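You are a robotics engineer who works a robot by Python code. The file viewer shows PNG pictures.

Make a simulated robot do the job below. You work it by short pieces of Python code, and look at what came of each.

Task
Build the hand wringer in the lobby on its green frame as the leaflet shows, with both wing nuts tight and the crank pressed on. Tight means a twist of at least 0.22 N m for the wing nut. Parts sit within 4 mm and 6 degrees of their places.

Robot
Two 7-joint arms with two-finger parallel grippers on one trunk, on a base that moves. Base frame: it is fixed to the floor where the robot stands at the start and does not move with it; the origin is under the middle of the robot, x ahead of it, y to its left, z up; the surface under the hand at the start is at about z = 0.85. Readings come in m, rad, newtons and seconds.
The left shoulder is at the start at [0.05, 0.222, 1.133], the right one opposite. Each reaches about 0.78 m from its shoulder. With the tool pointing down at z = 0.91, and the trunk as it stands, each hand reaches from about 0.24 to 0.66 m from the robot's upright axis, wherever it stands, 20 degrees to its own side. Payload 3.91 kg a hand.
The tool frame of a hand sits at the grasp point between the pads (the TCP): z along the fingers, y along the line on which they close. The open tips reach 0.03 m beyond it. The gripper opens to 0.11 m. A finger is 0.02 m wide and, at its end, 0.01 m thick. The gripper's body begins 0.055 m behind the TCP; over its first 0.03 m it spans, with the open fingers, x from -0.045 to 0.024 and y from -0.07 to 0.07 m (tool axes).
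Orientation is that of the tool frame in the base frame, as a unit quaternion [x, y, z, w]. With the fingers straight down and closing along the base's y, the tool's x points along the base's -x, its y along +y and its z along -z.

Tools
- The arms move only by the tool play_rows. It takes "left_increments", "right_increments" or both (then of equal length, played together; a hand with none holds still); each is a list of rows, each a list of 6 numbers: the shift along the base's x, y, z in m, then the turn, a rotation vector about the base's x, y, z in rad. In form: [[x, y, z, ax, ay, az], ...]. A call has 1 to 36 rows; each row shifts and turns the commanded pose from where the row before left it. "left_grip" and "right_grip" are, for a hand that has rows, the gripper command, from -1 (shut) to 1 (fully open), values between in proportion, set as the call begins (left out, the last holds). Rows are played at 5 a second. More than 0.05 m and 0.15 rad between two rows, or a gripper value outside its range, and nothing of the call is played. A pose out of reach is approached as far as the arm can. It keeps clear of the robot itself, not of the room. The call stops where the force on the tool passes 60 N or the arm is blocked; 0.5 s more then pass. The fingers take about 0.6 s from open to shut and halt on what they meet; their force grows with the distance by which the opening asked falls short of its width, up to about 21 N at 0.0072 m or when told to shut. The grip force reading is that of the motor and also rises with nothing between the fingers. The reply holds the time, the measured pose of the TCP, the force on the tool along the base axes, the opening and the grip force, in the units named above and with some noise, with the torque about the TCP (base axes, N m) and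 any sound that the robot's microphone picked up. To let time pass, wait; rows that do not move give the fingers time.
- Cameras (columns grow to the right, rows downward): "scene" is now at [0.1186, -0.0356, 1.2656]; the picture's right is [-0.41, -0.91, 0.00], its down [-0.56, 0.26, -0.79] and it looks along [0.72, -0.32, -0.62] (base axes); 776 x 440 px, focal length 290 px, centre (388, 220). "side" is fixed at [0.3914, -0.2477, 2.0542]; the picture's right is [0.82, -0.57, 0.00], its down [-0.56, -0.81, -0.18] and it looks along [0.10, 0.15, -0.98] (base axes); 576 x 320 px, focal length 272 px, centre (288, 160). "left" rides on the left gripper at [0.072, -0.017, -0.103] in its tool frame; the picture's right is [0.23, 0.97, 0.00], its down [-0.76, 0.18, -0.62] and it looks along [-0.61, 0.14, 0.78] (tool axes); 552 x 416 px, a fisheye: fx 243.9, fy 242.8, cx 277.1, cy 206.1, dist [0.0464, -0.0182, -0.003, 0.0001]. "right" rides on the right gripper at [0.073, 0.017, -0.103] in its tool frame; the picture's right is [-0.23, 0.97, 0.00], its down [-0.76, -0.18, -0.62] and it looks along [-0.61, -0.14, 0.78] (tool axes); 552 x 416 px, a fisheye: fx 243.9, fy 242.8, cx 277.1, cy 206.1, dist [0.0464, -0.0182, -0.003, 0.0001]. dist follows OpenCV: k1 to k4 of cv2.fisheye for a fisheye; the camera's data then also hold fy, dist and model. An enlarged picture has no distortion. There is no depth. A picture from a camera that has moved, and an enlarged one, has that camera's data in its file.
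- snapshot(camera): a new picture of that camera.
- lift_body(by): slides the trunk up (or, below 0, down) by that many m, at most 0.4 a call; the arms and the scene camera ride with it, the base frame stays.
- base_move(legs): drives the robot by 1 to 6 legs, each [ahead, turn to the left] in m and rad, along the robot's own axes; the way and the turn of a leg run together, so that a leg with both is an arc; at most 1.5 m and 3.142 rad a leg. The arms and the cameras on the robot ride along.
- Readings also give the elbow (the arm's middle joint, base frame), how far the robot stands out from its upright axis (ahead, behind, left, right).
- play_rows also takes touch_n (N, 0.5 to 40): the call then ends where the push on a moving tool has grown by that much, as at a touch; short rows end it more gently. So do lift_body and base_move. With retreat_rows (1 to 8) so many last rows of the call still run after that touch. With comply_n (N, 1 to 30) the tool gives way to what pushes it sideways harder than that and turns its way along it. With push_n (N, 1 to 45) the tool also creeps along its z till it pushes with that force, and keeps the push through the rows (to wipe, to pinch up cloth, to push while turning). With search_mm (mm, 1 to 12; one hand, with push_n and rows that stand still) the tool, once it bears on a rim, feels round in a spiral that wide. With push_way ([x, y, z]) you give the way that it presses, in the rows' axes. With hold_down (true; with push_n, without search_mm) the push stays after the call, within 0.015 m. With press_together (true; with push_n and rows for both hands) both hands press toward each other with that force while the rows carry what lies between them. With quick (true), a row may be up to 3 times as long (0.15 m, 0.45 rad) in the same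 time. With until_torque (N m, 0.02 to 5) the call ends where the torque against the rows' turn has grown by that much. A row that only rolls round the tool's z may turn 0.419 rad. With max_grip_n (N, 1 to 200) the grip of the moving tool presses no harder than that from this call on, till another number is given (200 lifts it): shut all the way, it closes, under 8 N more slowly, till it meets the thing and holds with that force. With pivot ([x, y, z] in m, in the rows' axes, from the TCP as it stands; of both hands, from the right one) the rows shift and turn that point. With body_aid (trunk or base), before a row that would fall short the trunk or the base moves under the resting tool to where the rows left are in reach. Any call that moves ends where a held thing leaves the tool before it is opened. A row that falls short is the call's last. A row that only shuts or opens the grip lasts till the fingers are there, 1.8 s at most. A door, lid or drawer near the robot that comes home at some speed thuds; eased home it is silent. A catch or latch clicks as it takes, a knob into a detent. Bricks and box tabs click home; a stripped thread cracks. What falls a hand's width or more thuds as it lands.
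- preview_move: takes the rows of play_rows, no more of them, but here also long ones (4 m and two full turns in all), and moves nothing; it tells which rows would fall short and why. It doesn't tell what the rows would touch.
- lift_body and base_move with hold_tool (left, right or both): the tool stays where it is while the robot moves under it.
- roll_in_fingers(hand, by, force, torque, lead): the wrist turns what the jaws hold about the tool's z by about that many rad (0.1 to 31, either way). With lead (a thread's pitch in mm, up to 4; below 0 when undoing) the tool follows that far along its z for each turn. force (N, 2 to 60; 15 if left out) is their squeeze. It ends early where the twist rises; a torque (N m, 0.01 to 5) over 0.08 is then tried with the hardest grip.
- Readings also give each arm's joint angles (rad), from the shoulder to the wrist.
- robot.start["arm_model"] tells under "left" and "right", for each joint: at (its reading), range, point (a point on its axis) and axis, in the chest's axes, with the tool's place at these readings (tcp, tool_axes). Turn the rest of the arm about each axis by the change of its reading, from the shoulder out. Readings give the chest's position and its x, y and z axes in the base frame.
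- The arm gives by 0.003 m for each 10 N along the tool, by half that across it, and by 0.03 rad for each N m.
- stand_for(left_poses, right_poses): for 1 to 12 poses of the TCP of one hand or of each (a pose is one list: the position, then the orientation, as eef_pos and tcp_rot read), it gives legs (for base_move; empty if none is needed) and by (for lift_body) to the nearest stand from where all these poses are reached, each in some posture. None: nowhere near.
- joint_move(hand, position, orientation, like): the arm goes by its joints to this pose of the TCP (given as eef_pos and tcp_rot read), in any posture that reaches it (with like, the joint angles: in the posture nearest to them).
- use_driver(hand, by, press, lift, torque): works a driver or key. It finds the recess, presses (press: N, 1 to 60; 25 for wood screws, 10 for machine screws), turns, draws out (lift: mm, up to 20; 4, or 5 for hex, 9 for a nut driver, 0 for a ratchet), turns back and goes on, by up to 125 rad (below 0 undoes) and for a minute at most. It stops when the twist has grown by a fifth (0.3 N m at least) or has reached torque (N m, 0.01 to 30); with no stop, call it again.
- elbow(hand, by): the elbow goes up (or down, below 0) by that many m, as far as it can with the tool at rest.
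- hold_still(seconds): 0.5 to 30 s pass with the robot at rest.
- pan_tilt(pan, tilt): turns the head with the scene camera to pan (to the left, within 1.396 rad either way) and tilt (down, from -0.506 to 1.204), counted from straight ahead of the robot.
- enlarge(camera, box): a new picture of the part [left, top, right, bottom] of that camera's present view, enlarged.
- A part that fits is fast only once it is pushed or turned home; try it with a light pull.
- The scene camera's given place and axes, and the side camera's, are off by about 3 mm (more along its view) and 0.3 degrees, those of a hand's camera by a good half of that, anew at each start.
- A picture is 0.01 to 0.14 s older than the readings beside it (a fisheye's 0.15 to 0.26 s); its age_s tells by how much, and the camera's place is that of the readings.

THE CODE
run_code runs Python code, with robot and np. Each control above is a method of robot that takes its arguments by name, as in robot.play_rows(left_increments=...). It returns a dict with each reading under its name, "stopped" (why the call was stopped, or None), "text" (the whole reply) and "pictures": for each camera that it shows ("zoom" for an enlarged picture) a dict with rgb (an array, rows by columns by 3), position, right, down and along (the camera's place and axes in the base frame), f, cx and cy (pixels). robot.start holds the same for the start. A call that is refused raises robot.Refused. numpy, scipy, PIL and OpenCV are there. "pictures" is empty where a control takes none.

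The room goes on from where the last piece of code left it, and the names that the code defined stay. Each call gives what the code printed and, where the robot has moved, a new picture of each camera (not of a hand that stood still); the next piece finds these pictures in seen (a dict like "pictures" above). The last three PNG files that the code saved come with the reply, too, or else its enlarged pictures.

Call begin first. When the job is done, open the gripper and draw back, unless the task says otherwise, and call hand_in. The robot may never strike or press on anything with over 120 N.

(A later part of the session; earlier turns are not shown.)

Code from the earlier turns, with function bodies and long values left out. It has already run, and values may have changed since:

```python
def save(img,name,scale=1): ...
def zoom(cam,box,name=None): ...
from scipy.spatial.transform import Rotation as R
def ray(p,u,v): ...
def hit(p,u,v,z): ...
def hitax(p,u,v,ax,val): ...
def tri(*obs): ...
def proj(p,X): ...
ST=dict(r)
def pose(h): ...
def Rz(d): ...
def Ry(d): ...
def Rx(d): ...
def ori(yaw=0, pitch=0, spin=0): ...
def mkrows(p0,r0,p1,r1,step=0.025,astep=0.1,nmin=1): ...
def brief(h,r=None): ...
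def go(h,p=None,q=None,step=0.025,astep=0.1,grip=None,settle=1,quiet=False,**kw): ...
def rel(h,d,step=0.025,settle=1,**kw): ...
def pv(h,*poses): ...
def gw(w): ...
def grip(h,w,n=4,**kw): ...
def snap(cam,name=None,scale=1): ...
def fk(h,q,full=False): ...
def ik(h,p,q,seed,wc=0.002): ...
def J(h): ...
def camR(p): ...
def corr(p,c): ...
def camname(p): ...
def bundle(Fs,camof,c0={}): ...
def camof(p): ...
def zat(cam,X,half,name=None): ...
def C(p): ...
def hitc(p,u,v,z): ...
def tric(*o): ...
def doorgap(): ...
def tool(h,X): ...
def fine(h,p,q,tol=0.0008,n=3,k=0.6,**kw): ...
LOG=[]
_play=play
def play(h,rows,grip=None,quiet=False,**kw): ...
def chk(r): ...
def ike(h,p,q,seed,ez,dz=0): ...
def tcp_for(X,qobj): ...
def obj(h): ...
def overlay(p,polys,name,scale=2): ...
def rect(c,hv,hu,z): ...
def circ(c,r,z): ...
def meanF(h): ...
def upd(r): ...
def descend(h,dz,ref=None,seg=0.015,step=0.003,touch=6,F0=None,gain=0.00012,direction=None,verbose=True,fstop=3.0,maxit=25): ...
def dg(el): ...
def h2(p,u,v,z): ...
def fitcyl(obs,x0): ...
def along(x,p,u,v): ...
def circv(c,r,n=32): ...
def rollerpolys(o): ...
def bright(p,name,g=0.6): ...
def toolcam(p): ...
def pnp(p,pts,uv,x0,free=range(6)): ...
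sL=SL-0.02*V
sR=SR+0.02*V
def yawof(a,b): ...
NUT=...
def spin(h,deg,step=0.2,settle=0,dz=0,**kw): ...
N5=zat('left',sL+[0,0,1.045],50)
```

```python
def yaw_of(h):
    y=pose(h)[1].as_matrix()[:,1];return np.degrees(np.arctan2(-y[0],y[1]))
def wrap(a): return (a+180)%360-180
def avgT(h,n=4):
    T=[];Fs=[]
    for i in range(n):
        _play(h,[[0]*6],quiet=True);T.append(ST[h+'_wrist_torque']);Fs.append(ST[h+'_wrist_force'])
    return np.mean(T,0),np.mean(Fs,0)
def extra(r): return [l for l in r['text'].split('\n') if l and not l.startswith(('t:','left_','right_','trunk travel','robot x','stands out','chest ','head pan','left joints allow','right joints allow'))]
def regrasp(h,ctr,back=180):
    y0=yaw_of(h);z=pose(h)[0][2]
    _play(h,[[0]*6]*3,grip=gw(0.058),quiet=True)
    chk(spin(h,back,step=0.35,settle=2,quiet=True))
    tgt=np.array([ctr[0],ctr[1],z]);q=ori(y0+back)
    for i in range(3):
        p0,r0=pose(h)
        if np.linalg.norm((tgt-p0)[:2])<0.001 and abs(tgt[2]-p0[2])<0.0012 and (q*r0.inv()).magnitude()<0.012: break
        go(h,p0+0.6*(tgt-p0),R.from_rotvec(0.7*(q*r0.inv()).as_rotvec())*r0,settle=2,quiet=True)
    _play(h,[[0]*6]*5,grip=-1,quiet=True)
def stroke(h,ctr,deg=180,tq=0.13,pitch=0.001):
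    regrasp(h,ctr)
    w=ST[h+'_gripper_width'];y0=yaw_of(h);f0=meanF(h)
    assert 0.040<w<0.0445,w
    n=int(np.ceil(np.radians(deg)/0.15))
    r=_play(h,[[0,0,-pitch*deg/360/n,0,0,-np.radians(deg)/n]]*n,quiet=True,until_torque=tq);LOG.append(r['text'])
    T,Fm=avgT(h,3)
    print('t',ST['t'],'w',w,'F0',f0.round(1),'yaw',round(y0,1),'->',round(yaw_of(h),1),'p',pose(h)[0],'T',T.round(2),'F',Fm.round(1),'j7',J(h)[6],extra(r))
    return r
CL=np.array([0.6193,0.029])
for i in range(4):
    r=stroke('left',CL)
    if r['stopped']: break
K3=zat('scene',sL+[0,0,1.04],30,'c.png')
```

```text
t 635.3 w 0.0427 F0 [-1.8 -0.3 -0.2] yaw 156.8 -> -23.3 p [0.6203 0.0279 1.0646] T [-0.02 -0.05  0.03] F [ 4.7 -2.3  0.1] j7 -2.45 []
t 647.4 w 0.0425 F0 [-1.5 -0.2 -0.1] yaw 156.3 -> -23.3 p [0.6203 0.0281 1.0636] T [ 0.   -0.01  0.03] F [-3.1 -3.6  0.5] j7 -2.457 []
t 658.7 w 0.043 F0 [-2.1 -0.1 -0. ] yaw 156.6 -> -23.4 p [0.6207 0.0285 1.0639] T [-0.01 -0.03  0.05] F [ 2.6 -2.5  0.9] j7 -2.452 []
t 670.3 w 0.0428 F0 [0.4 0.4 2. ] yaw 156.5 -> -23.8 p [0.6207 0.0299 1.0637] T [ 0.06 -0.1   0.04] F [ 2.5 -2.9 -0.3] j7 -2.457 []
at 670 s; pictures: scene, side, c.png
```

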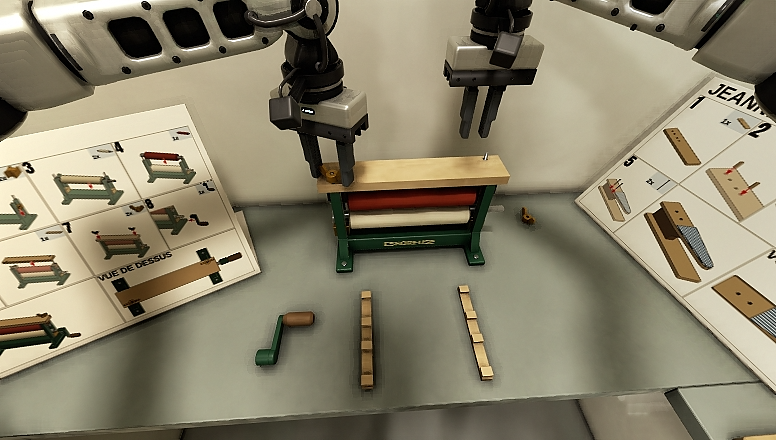

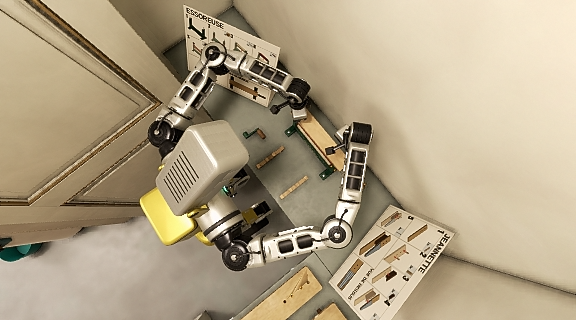

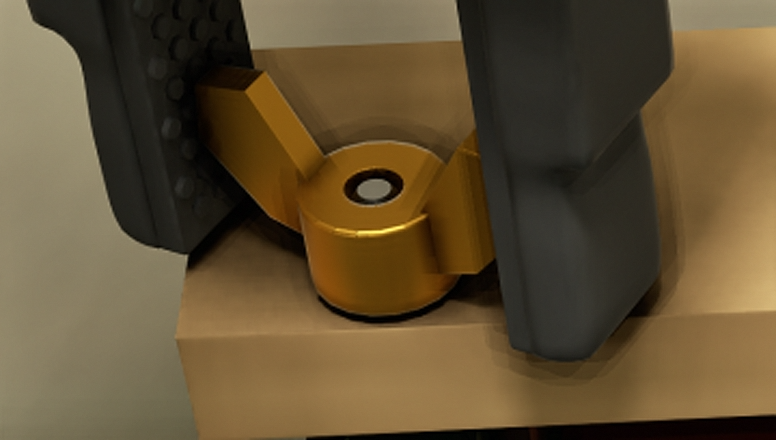

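```python
CL=np.array([0.6198,0.029])
for i in range(9):
    r=stroke('left',CL)
    if r['stopped'] or pose('left')[0][2]<1.0585: break
K3=zat('scene',sL+[0,0,1.04],30,'c.png')
```

```text
t 682.5 w 0.0427 F0 [-0.2 -0.   0.1] yaw 156.3 -> -24.0 p [0.6198 0.0291 1.0622] T [0.   0.01 0.01] F [-3.3 -0.2  0.7] j7 -2.459 []
t 693.6 w 0.0427 F0 [ 0.1  0.4 -0. ] yaw 156.1 -> -24.0 p [0.6197 0.0298 1.061 ] T [0.03 0.03 0.04] F [-3.4  0.7 -0. ] j7 -2.456 []
t 706.3 w 0.0428 F0 [-0.3  0.3 -0.1] yaw 156.0 -> -8.5 p [0.6208 0.0285 1.0611] T [-0.02  0.   -0.09] F [-0.1  0.5  0.5] j7 -2.187 ['stopped in row 20 (left hand): the torque grew by the amount asked; the commanded pose is now the measured one']
at 706 s; pictures: scene, left, side, c.png
```

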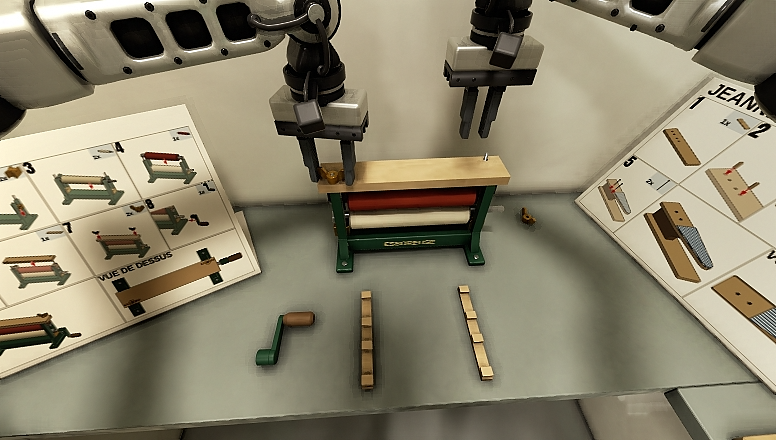

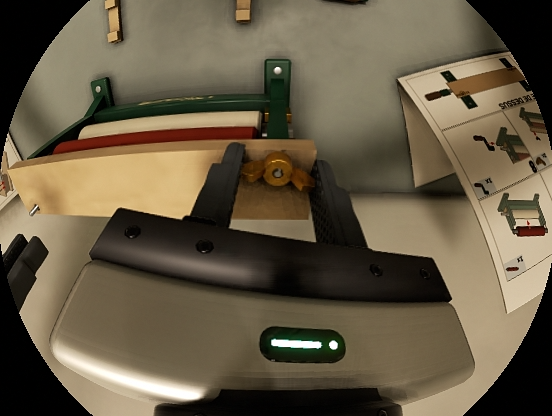

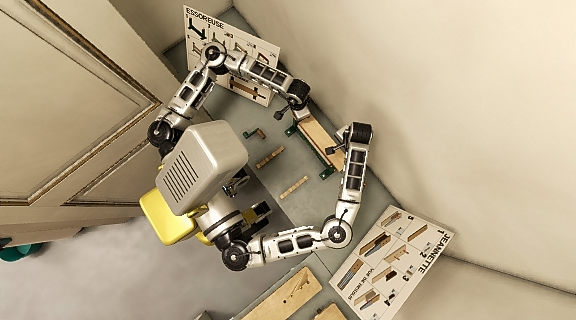

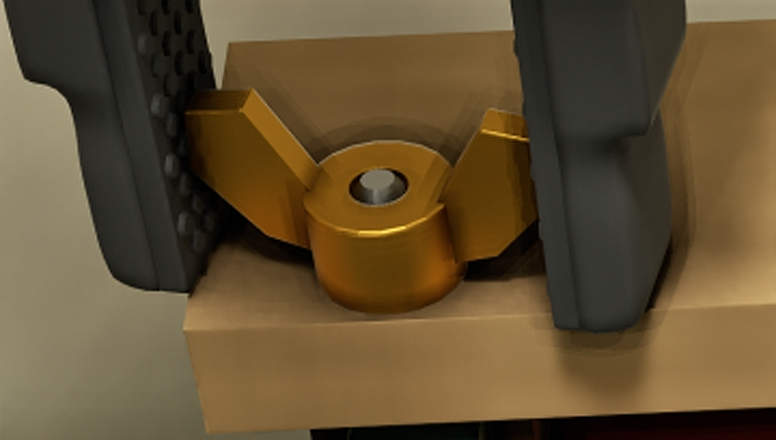

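```python
NLyaw=yaw_of('left');NLz=pose('left')[0][2]
grip('left',0.06,n=3)
chk(rel('left',[0,0,0.06],step=0.02,settle=0))
chk(go('left',[0.65,0.11,1.19],ori(0),settle=0));print(doorgap())
chk(go('right',[0.55,-0.31,1.18],ori(0),settle=1))
q0=J('right');print(q0)
fl=q0.copy();fl[4]+=np.pi;fl[5]*=-1;fl[6]+=np.pi
x,e=ik('right',*pose('right'),fl);print(x,e)
for s in np.linspace(0,1,9):
    P_,Q,pts=fk('right',q0+(x-q0)*s,True);print(round(s,2),P_.round(3),Q.as_matrix()[:,2].round(2))
for tgt,yws in (([0.7067,-0.357,0.882],(-90,90)),([0.675,-0.219,1.065],(110,-110))):
    for y_ in yws:
        sd=x.copy();sd[6]-=np.radians(y_)
        xx,e=ik('right',np.array(tgt),ori(y_),sd);print(y_,xx.round(2),round(e,4))
```

```text
left t 707.3 p [0.6208 0.0285 1.0611] z [ 0.002  0.002 -1.   ] y [0.148 0.989 0.002] F [ 0.3  0.8 -0.2] T [ 0.03 -0.02 -0.02] w 0.0597 g 0.1 elb [0.47 0.28 1.23] STOP: None
left t 708.4 p [0.6222 0.0288 1.1193] z [ 0.002  0.002 -1.   ] y [0.148 0.989 0.002] F [ 0.2  0.3 -0.4] T [-0.04  0.    0.01] w 0.0597 g 0.0 elb [0.47 0.27 1.26] STOP: None
left t 709.8 p [0.6463 0.11   1.1923] z [ 0.    -0.004 -1.   ] y [-0.004  1.    -0.004] F [-0.4 -0.8 -0.1] T [ 0.01  0.01 -0.02] w 0.0597 g 0.0 elb [0.44 0.3  1.3 ] STOP: None
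0.145
right t 712.3 p [ 0.5489 -0.3088  1.1785] z [ 0.004  0.004 -1.   ] y [-0.     1.     0.004] F [0.2 0.4 0.3] T [ 0.01 -0.03  0.  ] w 0.0195 g 0.1 elb [ 0.36 -0.51  1.27] STOP: None
[ 2.065  0.96  -1.587  1.789 -1.199  1.876 -2.258]
[ 2.0656  0.9591 -1.5866  1.7895  1.9439 -1.8767  0.8841] 3.5755485350273545e-08
0.0 [ 0.549 -0.309  1.178] [ 0.  0. -1.]
0.12 [ 0.546 -0.201  1.213] [-0.02  0.58 -0.82]
0.25 [ 0.554 -0.133  1.299] [ 0.03  0.93 -0.36]
0.38 [ 0.596 -0.127  1.389] [0.25 0.96 0.11]
0.5 [ 0.663 -0.17   1.426] [0.6  0.74 0.31]
0.62 [ 0.718 -0.228  1.389] [0.9  0.43 0.11]
0.75 [ 0.721 -0.27   1.3  ] [ 0.91  0.21 -0.36]
0.88 [ 0.656 -0.291  1.213] [ 0.57  0.1  -0.82]
1.0 [ 0.549 -0.309  1.178] [ 0.  0. -1.]
-90 [ 1.47  0.65 -1.8   1.04  1.65 -1.28  1.95] 0.0
90 [ 1.47  0.65 -1.8   1.04  1.65 -1.28 -1.19] 0.0
110 [ 1.79  0.53 -1.69  1.33  1.76 -1.61 -1.13] 0.0
-110 [ 1.79  0.53 -1.69  1.33  1.76 -1.61  2.71] 0.0
at 712 s; pictures: scene, right, left, side
```

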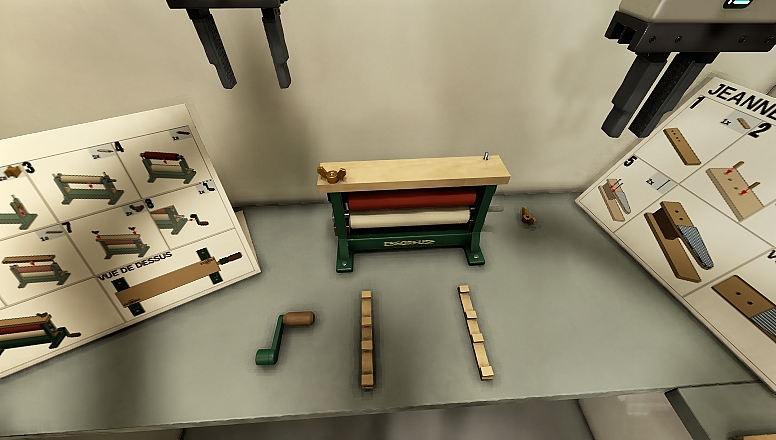

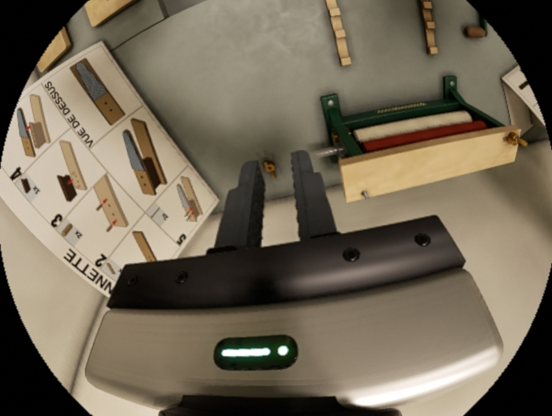

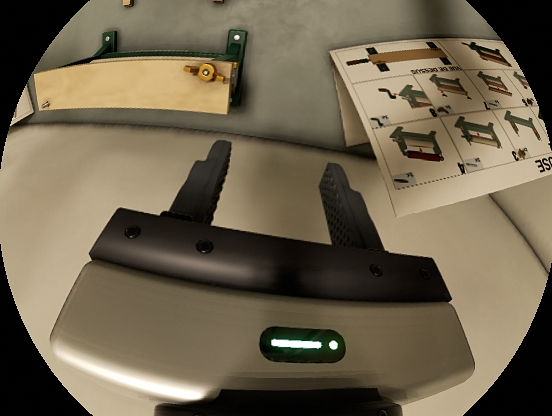

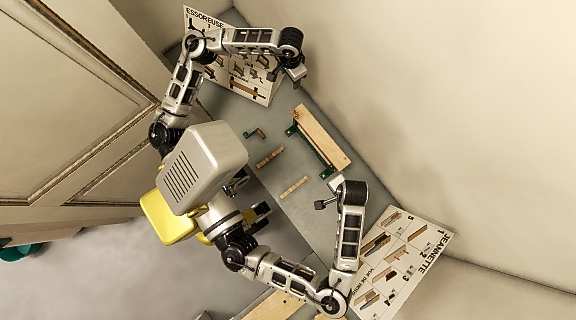

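```python
chk(go('right',[0.49,-0.33,1.13],ori(0),settle=1))
def jpath(h,q0,q1):
    out=[fk(h,q0+(q1-q0)*s) for s in np.linspace(0,1,9)]
    print(np.array([p_+q_.apply([0,0,0.03]) for p_,q_ in out]).round(2).tolist())
def jmove(h,qq):
    P_,Q=fk(h,qq);r=upd(robot.joint_move(hand=h,position=list(map(float,P_)),orientation=list(map(float,Q.as_quat())),like=list(map(float,qq))));brief(h,r);print(J(h));return r
q0=J('right');fl=q0.copy();fl[4]+=np.pi;fl[5]*=-1;fl[6]+=np.pi
mid=(q0+fl)/2;mid[5]=-0.25
print(q0,mid,fl);jpath('right',q0,mid);jpath('right',mid,fl)
```

```text
right t 713.7 p [ 0.4905 -0.3299  1.1268] z [-0.002 -0.006 -1.   ] y [-0.     1.    -0.006] F [0.5 0.1 0.7] T [-0.04 -0.03 -0.03] w 0.0195 g 0.0 elb [ 0.31 -0.54  1.24] STOP: None
[ 2.012  1.187 -1.588  2.094 -1.227  1.827 -2.194] [ 2.012   1.187  -1.588   2.094   0.3438 -0.25   -0.6232] [ 2.012   1.187  -1.588   2.094   1.9146 -1.827   0.9476]
[[0.49, -0.33, 1.1], [0.49, -0.26, 1.11], [0.49, -0.2, 1.14], [0.49, -0.15, 1.19], [0.51, -0.12, 1.25], [0.53, -0.11, 1.31], [0.57, -0.13, 1.35], [0.61, -0.16, 1.37], [0.66, -0.19, 1.37]]
[[0.66, -0.19, 1.37], [0.68, -0.23, 1.35], [0.7, -0.25, 1.31], [0.7, -0.28, 1.27], [0.68, -0.29, 1.22], [0.65, -0.31, 1.17], [0.61, -0.31, 1.13], [0.55, -0.32, 1.11], [0.49, -0.33, 1.1]]
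at 714 s; pictures: scene, right, side
```

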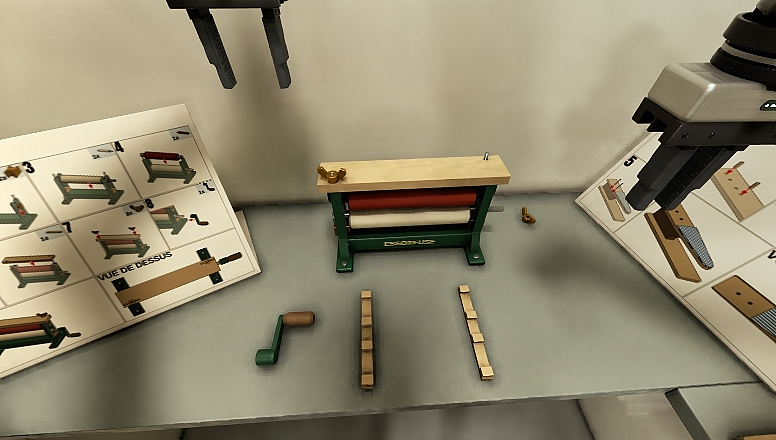

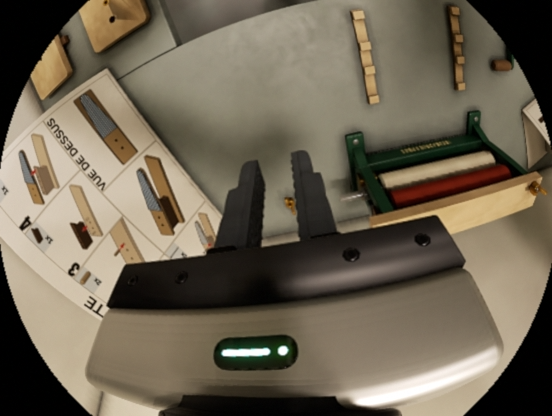

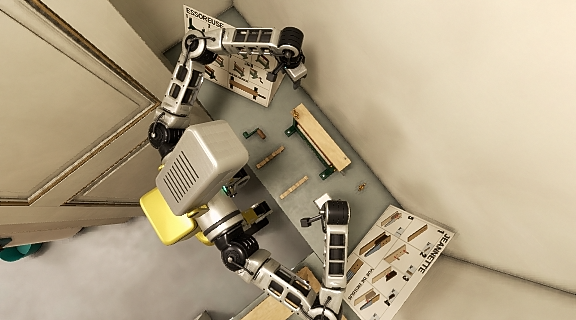

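```python
jmove('right',mid);jmove('right',fl)
nR=np.array([0.7067,-0.3574,0.86])
chk(go('right',[0.66,-0.37,1.03],ori(-10),settle=0,grip=gw(0.06)))
chk(go('right',[0.70,-0.37,0.95],ori(-10),settle=4));print(J('right'))
N1=zat('right',nR,40,'a.png')
```

```text
right t 716.9 p [ 0.6342 -0.2141  1.3645] z [0.748 0.619 0.241] y [ 0.496 -0.279 -0.822] F [ 0.7 -0.3  0.1] T [0.   0.02 0.03] w 0.0195 g 0.1 elb [ 0.31 -0.55  1.24] STOP: None
[ 2.044  1.187 -1.623  2.089  0.326 -0.237 -0.595]
right t 719.5 p [ 0.4917 -0.3309  1.1266] z [-0.004  0.    -1.   ] y [0. 1. 0.] F [0.  0.1 0.3] T [-0.01  0.02  0.  ] w 0.0195 g 0.0 elb [ 0.32 -0.54  1.24] STOP: None
[ 1.948  1.189 -1.524  2.094  1.901 -1.84   0.951]
right t 721.8 p [ 0.6598 -0.3728  1.0301] z [-0.    -0.004 -1.   ] y [ 0.171  0.985 -0.004] F [ 0.2 -0.1  0.3] T [ 0.   -0.04  0.  ] w 0.0598 g 0.1 elb [ 0.4  -0.5   1.21] STOP: None
right t 723.4 p [ 0.6978 -0.3689  0.9493] z [ 0.006 -0.003 -1.   ] y [ 0.179  0.984 -0.001] F [ 0.1  0.1 -0.2] T [ 0.   -0.05  0.01] w 0.0598 g 0.0 elb [ 0.43 -0.46  1.18] STOP: None
[ 1.524  0.747 -1.672  1.159  1.588 -1.431  0.59 ]
at 723 s; pictures: scene, right, side, a.png
```

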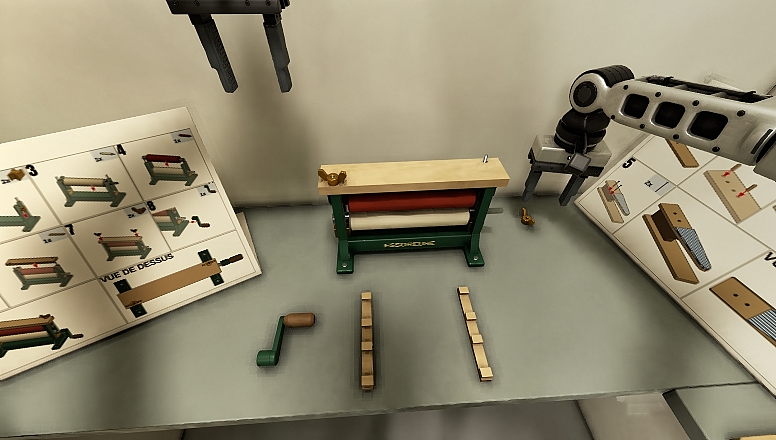

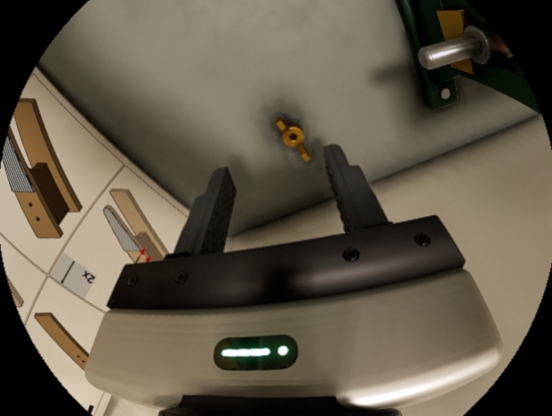

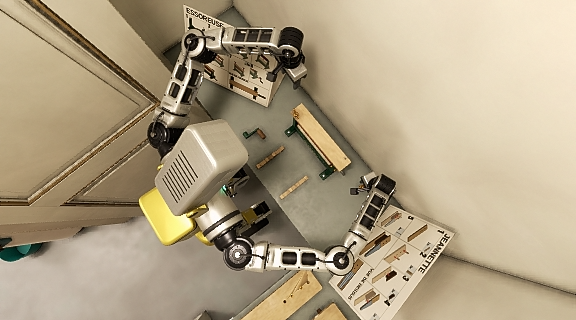

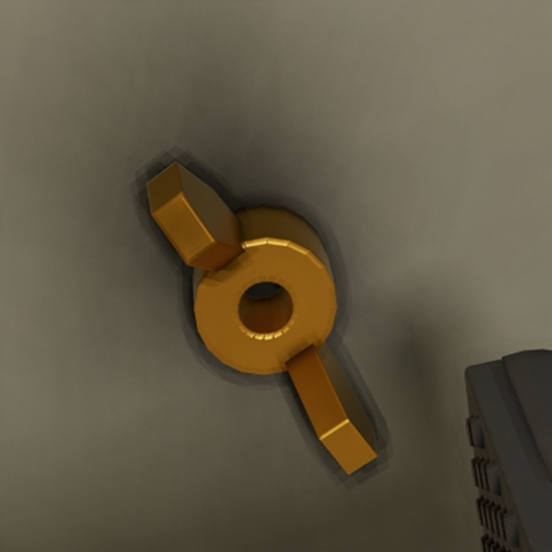

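```python
A_=np.mean([hitc(N1,183,193,.8695),hitc(N1,152,214,.8695)],0);B_=np.mean([hitc(N1,378,457,.8695),hitc(N1,349,476,.8695)],0)
d=B_-A_;wy=np.degrees(np.arctan2(d[1],d[0]));c0=(A_+B_)/2;print(c0,hitc(N1,266,310,.8595),np.linalg.norm(d),wy);c0[2]=0.85
q=ori(wy+90)
chk(go('right',[0.695,-0.37,0.95],ori(45),settle=0,astep=0.12))
chk(go('right',c0+[0,0,0.075],q,settle=2,astep=0.12))
fine('right',c0+[0,0,0.056],q,n=3,touch_n=4)
N3=zat('right',c0+[0,0,0.01],55,'a.png')
```

```text
[ 0.7075 -0.3577  0.8695] [ 0.7076 -0.3577  0.8595] 0.04211803295246084 13.574820206460979
right t 725.7 p [ 0.6951 -0.3678  0.9495] z [-0.003  0.001 -1.   ] y [-0.709  0.705  0.003] F [ 0.3 -0.1  0.5] T [-0.01 -0.02  0.  ] w 0.0598 g 0.1 elb [ 0.43 -0.46  1.18] STOP: None
right t 727.9 p [ 0.7093 -0.3576  0.9258] z [ 0.003  0.    -1.   ] y [-0.972 -0.236 -0.003] F [0.  0.1 0. ] T [-0.03 -0.02  0.01] w 0.0598 g 0.0 elb [ 0.44 -0.45  1.16] STOP: None
right t 731.5 p [ 0.7087 -0.3589  0.9054] z [-0.006 -0.001 -1.   ] y [-0.973 -0.232  0.006] F [-0.4 -0.3 -0.1] T [-0.04 -0.04 -0.02] w 0.0598 g 0.0 elb [ 0.44 -0.45  1.15] STOP: None
at 732 s; pictures: scene, right, side, a.png
```

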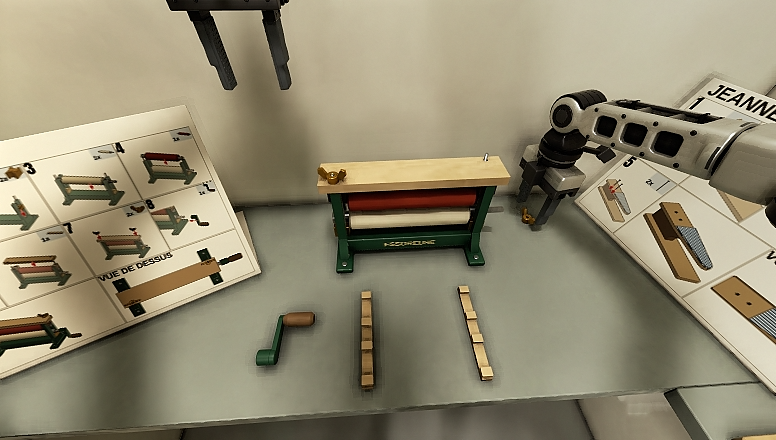

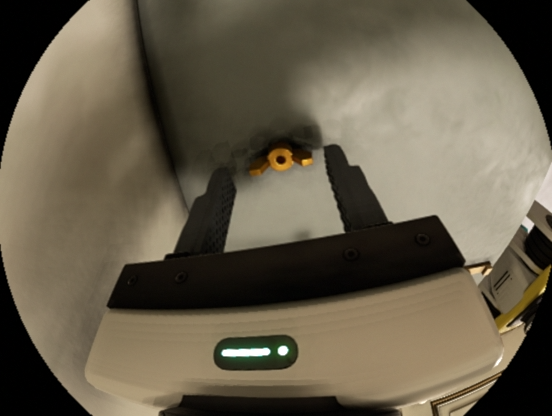

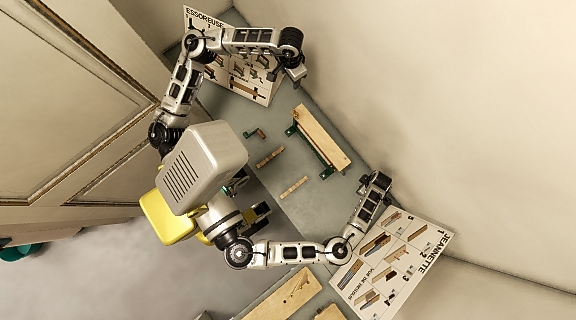

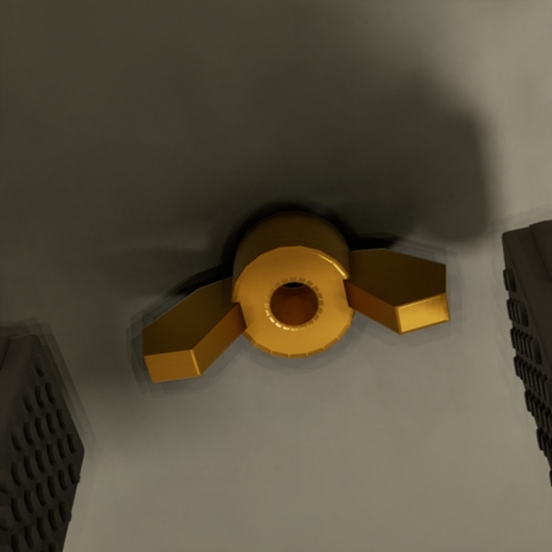

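```python
uv=np.array([(144,355),(152,383),(193,349),(199,376),(396,307),(401,333),(446,293),(450,319),(295,305),(143,329),(446,264)])
x=pnp(N3,NUT,uv,[0,0,0.0554,0,0,0],free=[0,1,5]);x2=pnp(N3,NUT,uv,[0,0,0.0554,0,0,0],free=[0,1,2,5])
for u,v in [(38,336),(84,448),(502,234)]: print(hit(toolcam(N3),u,v,0.03))
p_,q_=pose('right')
tgt=p_+q_.apply([x[0],x[1],0]);tgt[2]=0.882;print(tgt)
chk(go('right',tgt+[0,0,0.004],q,step=0.006,settle=2))
fine('right',tgt,q,n=3,touch_n=3,tol=0.0006)
grip('right',0,n=6);zg=pose('right')[0][2]
chk(rel('right',[0,0,0.012],step=0.004,settle=3))
upd(robot.hold_still(seconds=3));brief('right')
N4=zat('right',pose('right')[0]-[0,0,0.022],60);bright(N4,'a.png',0.75)
```

```text
pnp [-0.0021  0.0026  0.0554] [ 0.      0.     -0.2117] res [-1.7  1.4 -0.5 -0.5 -1.5 -0.2  1.  -0.7 -0.6 -1.3 -0.2  0.6  1.7 -1.3  2.2  0.9 -0.4 -1.1 -2.7  2.3  2.5  1.1]
pnp [-0.0028  0.0024  0.0567] [ 0.      0.     -0.1866] res [-0.3  0.9  0.8 -1.2 -0.5 -0.5  1.9 -1.3 -1.4 -1.1 -1.1  0.5  0.4 -1.   0.8  1.  -0.4 -1.  -1.3  2.1  1.2  1.6]
[ 0.0091 -0.0295  0.03  ]
[-0.0091 -0.0294  0.03  ]
[0.0095 0.0311 0.03  ]
[ 0.7057 -0.3574  0.882 ]
right t 732.8 p [ 0.7048 -0.3564  0.8857] z [ 0.003  0.    -1.   ] y [-0.972 -0.233 -0.003] F [1.  0.3 0.7] T [-0.01  0.04  0.03] w 0.0598 g 0.2 elb [ 0.44 -0.44  1.15] STOP: None
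right t 736.0 p [ 0.7062 -0.3575  0.8822] z [ 0.001  0.002 -1.   ] y [-0.972 -0.233 -0.002] F [-0.1 -0.1  0.4] T [ 0.01 -0.01 -0.01] w 0.0598 g 0.1 elb [ 0.44 -0.44  1.14] STOP: None
right t 737.6 p [ 0.7056 -0.3579  0.8823] z [-0.004  0.001 -1.   ] y [-0.972 -0.233  0.004] F [-0.5 -0.7  0.2] T [ 0.02  0.02 -0.03] w 0.0427 g 20.7 elb [ 0.44 -0.44  1.15] STOP: None
right t 738.9 p [ 0.7062 -0.3582  0.8941] z [-0.004  0.001 -1.   ] y [-0.972 -0.234  0.004] F [ 0.5  0.1 -1.1] T [ 0.03  0.01 -0.02] w 0.0427 g 21.0 elb [ 0.44 -0.44  1.15] STOP: None
right t 741.9 p [ 0.7063 -0.3582  0.894 ] z [-0.004  0.001 -1.   ] y [-0.972 -0.234  0.004] F [ 0.1 -0.3 -0.9] T [-0.02  0.02  0.02] w 0.0427 g 21.3 elb [ 0.44 -0.44  1.15] STOP: None
at 742 s; pictures: scene, right, side, a.png
```

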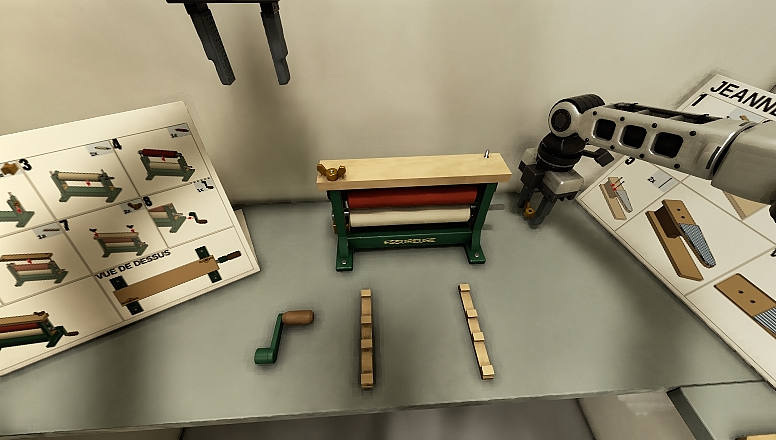

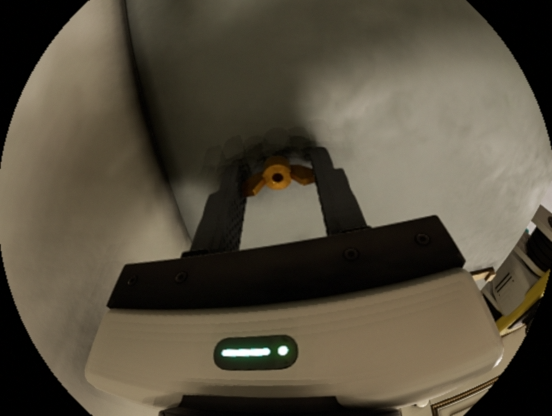

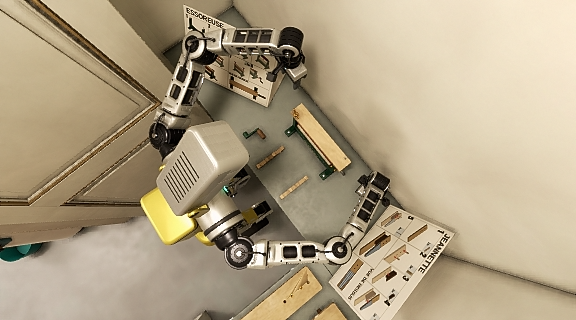

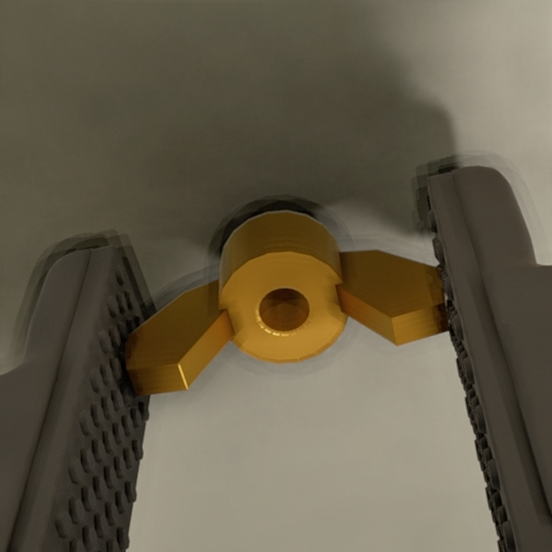

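```python
idx=[0,1,2,3,4,5,6,8,9,10]
uv=np.array([(128,371),(137,396),(179,364),(188,390),(392,318),(396,345),(443,304),(283,312),(127,336),(440,268)])
x=pnp(N4,NUT[idx],uv,[0,0,0.032,0,0,0],free=[0,1,4,5]);x=pnp(N4,NUT[idx],uv,[0,0,0.032,0,0,0],free=[0,1,5])
OB=np.array([x[0],0,0.032]);OQ=ori(0).inv()
chk(go('right',[0.68,-0.35,1.10],ori(104),step=0.018,settle=0))
chk(go('right',*tcp_for([sR[0],sR[1],1.065],Rz(120)),step=0.015,settle=1))
chk(go('left',[0.655,0.0,1.13],ori(-33),settle=0,grip=gw(0.02)))
fine('right',*tcp_for([sR[0],sR[1],1.049],Rz(120)),n=3,touch_n=3);print(obj('right'),J('right'))
K1=zat('scene',sR+[0,0,1.048],30,'a.png')
K2=zat('left',sR+[0,0,1.048],25,'b.png')
```

```text
pnp [-0.001   0.0005  0.032 ] [ 0.      2.3081 -1.2099] res [-1.5  0.4  0.3  0.  -1.7  0.1 -0.7 -0.9 -2.3  0.5 -0.2  0.2  1.5 -1.   1.8 -3.9 -2.   4.   4.8  1.6]
pnp [-0.0017  0.0006  0.032 ] [ 0.      0.     -1.1973] res [-1.6 -0.4  0.   0.  -1.9 -0.9 -1.  -1.1 -2.5 -0.5 -0.3 -0.   1.3 -1.8  2.4 -1.9 -1.4  5.   5.   2.8]
right t 744.7 p [ 0.6799 -0.3478  1.1033] z [-0.001 -0.002 -1.   ] y [-0.97  -0.243  0.002] F [ 0.5  0.3 -0.3] T [-0.01 -0.02  0.01] w 0.0427 g 21.2 elb [ 0.42 -0.47  1.24] STOP: None
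right t 747.0 p [ 0.6755 -0.2235  1.0973] z [ 0.003  0.001 -1.   ] y [-0.865 -0.502 -0.003] F [ 0.3  0.3 -0.1] T [-0.01  0.01 -0.03] w 0.0427 g 21.1 elb [ 0.46 -0.41  1.24] STOP: None
left t 748.8 p [0.6555 0.0011 1.1289] z [-0.003  0.005 -1.   ] y [0.545 0.839 0.003] F [ 0.5 -0.6  0.4] T [ 0.01 -0.02  0.02] w 0.0198 g 0.1 elb [0.48 0.22 1.27] STOP: None
right t 752.2 p [ 0.6773 -0.2195  1.0804] z [-0.005  0.003 -1.   ] y [-0.87  -0.494  0.003] F [-0.7  0.7 -0.1] T [-0.04  0.    0.02] w 0.0427 g 20.6 elb [ 0.46 -0.41  1.24] STOP: None
(array([ 0.6763, -0.2179,  1.0484]), array([  0.173 ,  -0.2972, 119.5857])) [ 1.773  0.515 -1.613  1.288  1.73  -1.677 -1.314]
at 752 s; pictures: scene, right, left, side, a.png, b.png
```

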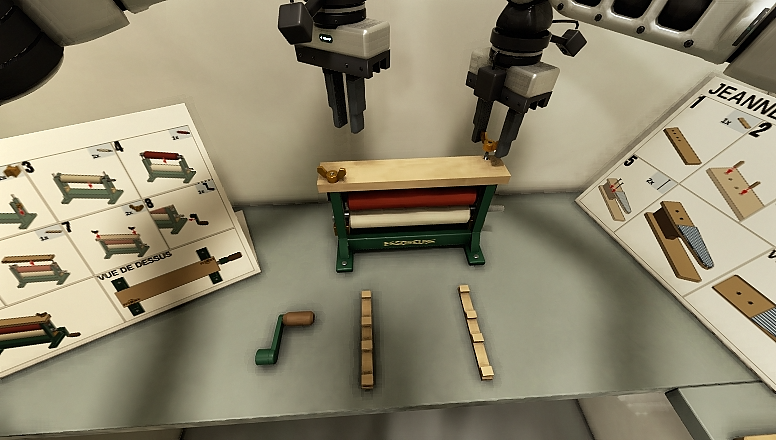

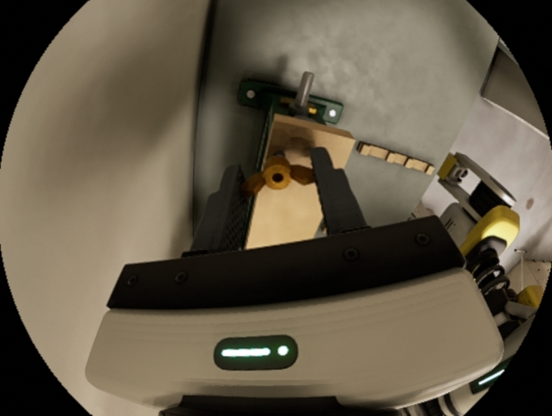

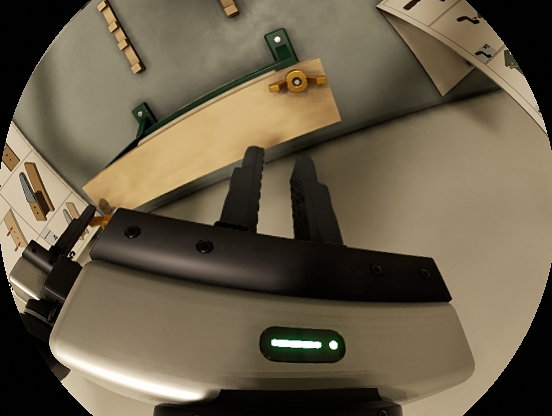

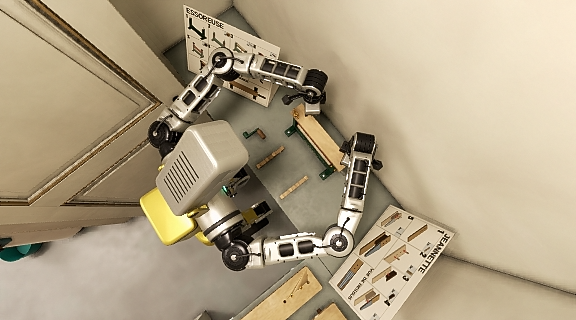

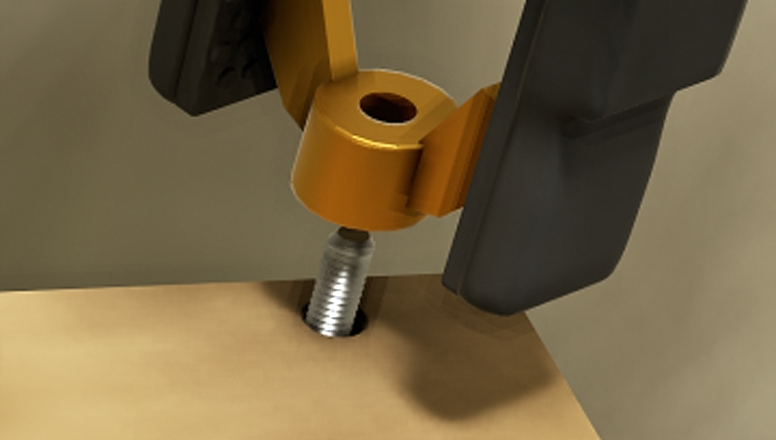

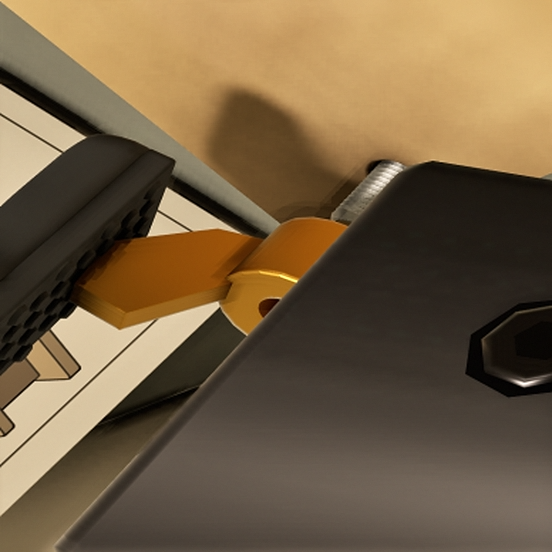

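```python
chk(go('left',[0.69,-0.02,1.14],ori(-25),settle=4))
K1=zat('scene',sR+[0,0,1.048],30,'a.png')
K2=zat('left',sR+[0,0,1.048],22,'b.png')
```

```text
left t 753.5 p [ 0.692  -0.0227  1.1395] z [ 0.    -0.008 -1.   ] y [ 0.424  0.906 -0.007] F [-0.1  0.1  0.2] T [-0.02 -0.02 -0.02] w 0.0198 g 0.0 elb [0.48 0.17 1.27] STOP: None
at 754 s; pictures: scene, left, side, a.png, b.png
```

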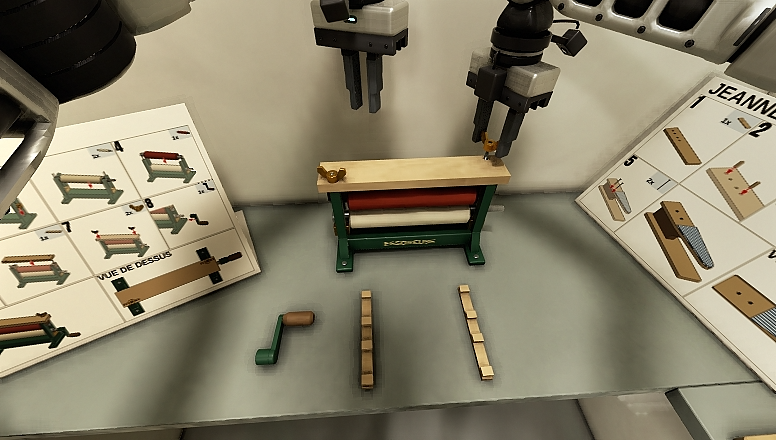

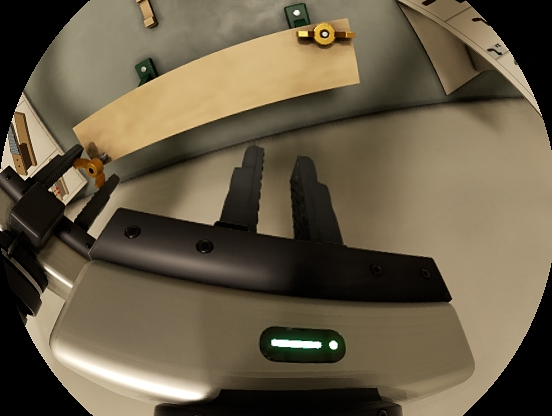

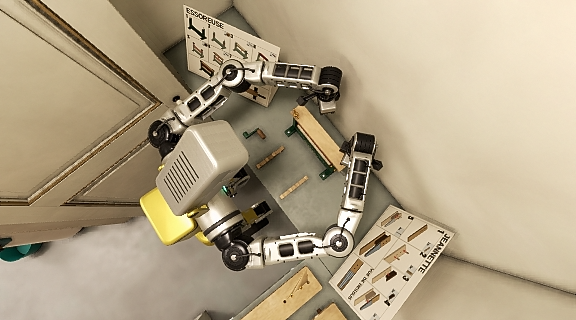

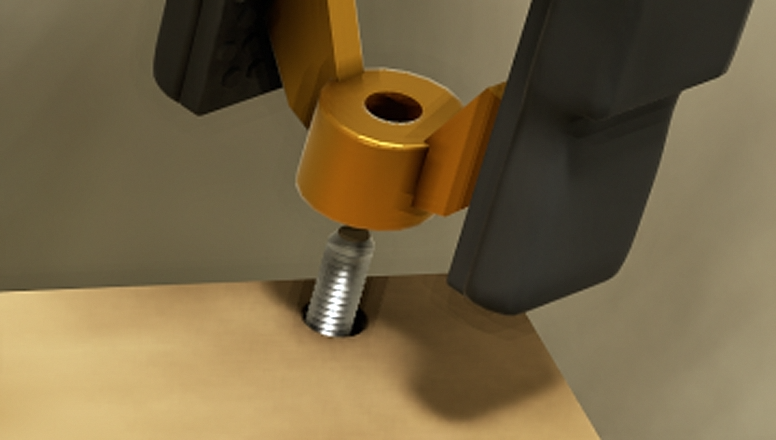

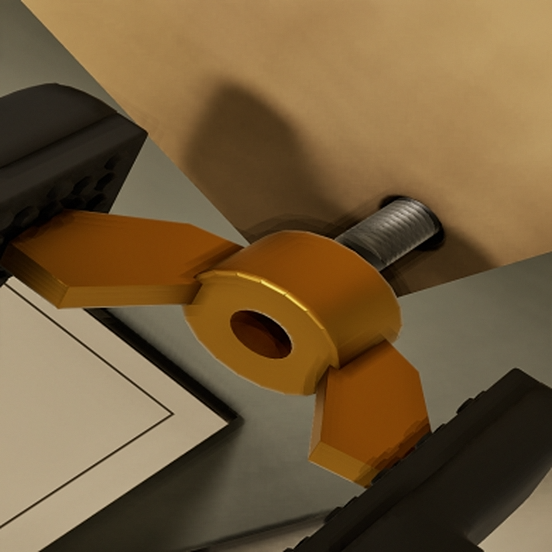

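```python
nt,e=tric((K1,393,107),(K2,261,334));print(nt,e)
sb,e=tric((K1,333,322),(K2,412,218));print(sb,e)
def linefit(obs,z):
    # vertical line through rays -> xy
    A_=[];b_=[]
    for p,u,v in obs:
        o,d=ray(C(p),u,v);n=np.array([-d[1],d[0]]);n/=np.linalg.norm(n);A_.append(n);b_.append(n@o[:2])
    return np.linalg.lstsq(np.array(A_),np.array(b_),rcond=None)[0]
s_xy=linefit([(K1,353,235),(K1,333,322),(K2,412,218),(K2,362,254)],0);n_xy=linefit([(K1,393,107),(K2,261,334)],0);print(s_xy,n_xy,s_xy-n_xy)
```

```text
[ 0.6759 -0.2183  1.0584] [0.0001, 0.0001]
[ 0.6741 -0.2177  1.0282] [0.0, 0.0]
[ 0.6742 -0.2175] [ 0.6759 -0.2183] [-0.0017  0.0008]
at 754 s; pictures: none, as the robot has not moved
```

```python
rel('right',[-0.0015,0.0007,-0.003],settle=4);FW=meanF('right')
K1=zat('scene',sR+[0,0,1.048],30,'a.png')
K2=zat('left',sR+[0,0,1.048],22,'b.png')
```

```text
right t 754.6 p [ 0.6765 -0.2195  1.0783] z [-0.005  0.003 -1.   ] y [-0.87  -0.494  0.003] F [-0.1  0.6  0.1] T [ 0.    0.01 -0.02] w 0.0427 g 21.0 elb [ 0.46 -0.41  1.24] STOP: None
at 755 s; pictures: scene, right, side, a.png, b.png
```

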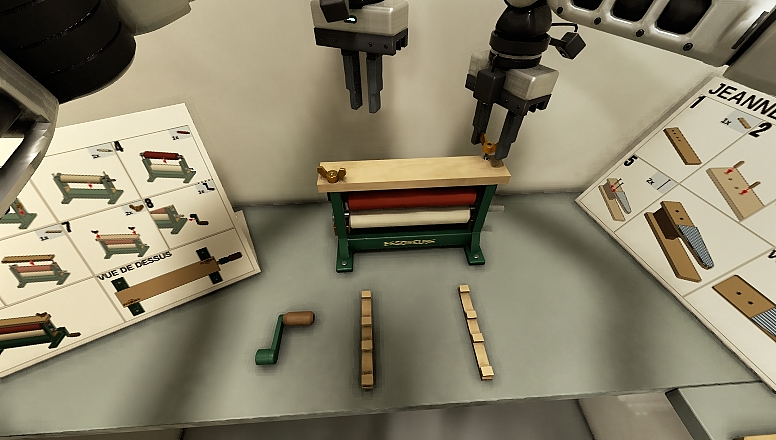

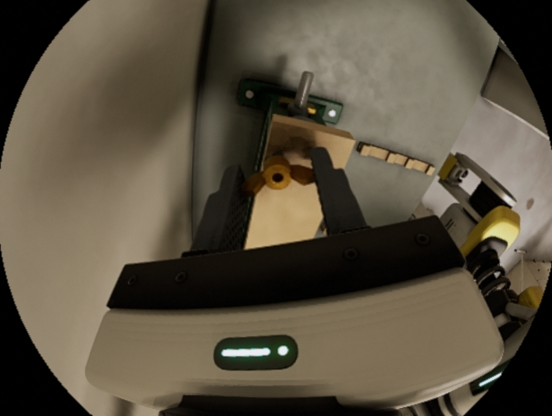

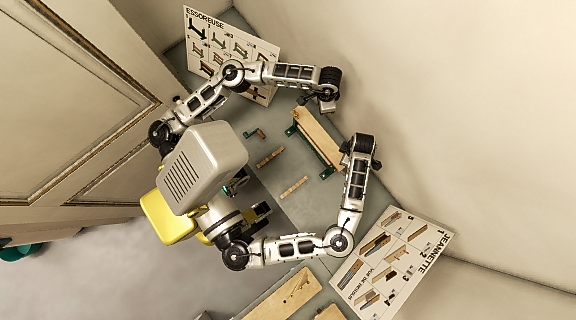

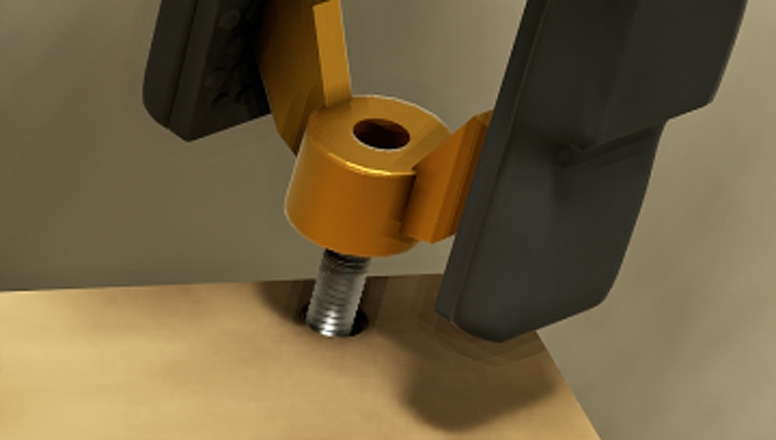

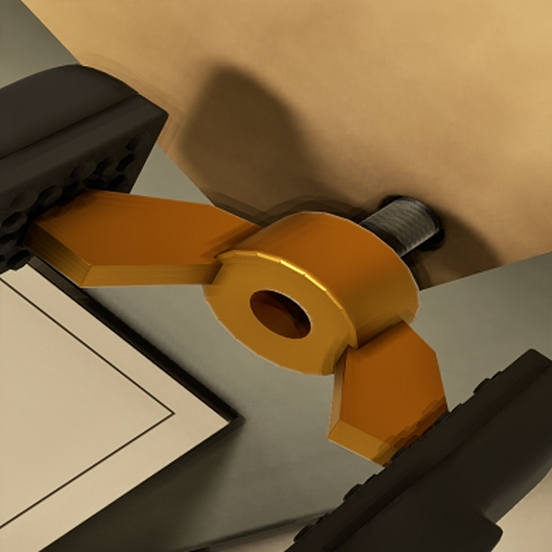

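```python
s_xy=linefit([(K1,353,235),(K1,333,322),(K2,412,218),(K2,362,254)],0);n_xy=linefit([(K1,381,134),(K2,280,314)],0);d=s_xy-n_xy;print(s_xy,n_xy,d)
rel('right',[0.7*d[0],0.7*d[1],0],settle=2)
r=rel('right',[0,0,-0.007],step=0.0007,touch_n=2.0,settle=2)
play('right',[[0]*6]*3);print(obj('right'),meanF('right')-FW)
K1=zat('scene',sR+[0,0,1.048],30,'a.png')
K2=zat('left',sR+[0,0,1.048],22,'b.png')
```

```text
[ 0.6742 -0.2174] [ 0.6749 -0.2173] [-0.0008 -0.0001]
right t 755.3 p [ 0.675  -0.2193  1.0773] z [-0.005  0.003 -1.   ] y [-0.87  -0.494  0.003] F [-0.7 -0.1 -0.1] T [0.02 0.01 0.01] w 0.0427 g 21.3 elb [ 0.46 -0.4   1.24] STOP: None
right t 757.9 p [ 0.6744 -0.2187  1.0697] z [-0.005  0.003 -1.   ] y [-0.87  -0.494  0.003] F [-0.1 -0.4 -0.5] T [0.01 0.   0.  ] w 0.0427 g 21.0 elb [ 0.46 -0.41  1.23] STOP: None
right t 758.6 p [ 0.6745 -0.2187  1.0699] z [-0.005  0.003 -1.   ] y [-0.87  -0.494  0.003] F [-0.1  0.  -0.3] T [-0.01  0.01  0.01] w 0.0427 g 20.6 elb [ 0.46 -0.41  1.23] STOP: None
(array([ 0.6735, -0.2171,  1.0379]), array([  0.173 ,  -0.2972, 119.5857])) [-0.1  -0.2  -0.14]
at 759 s; pictures: scene, right, side, a.png, b.png
```

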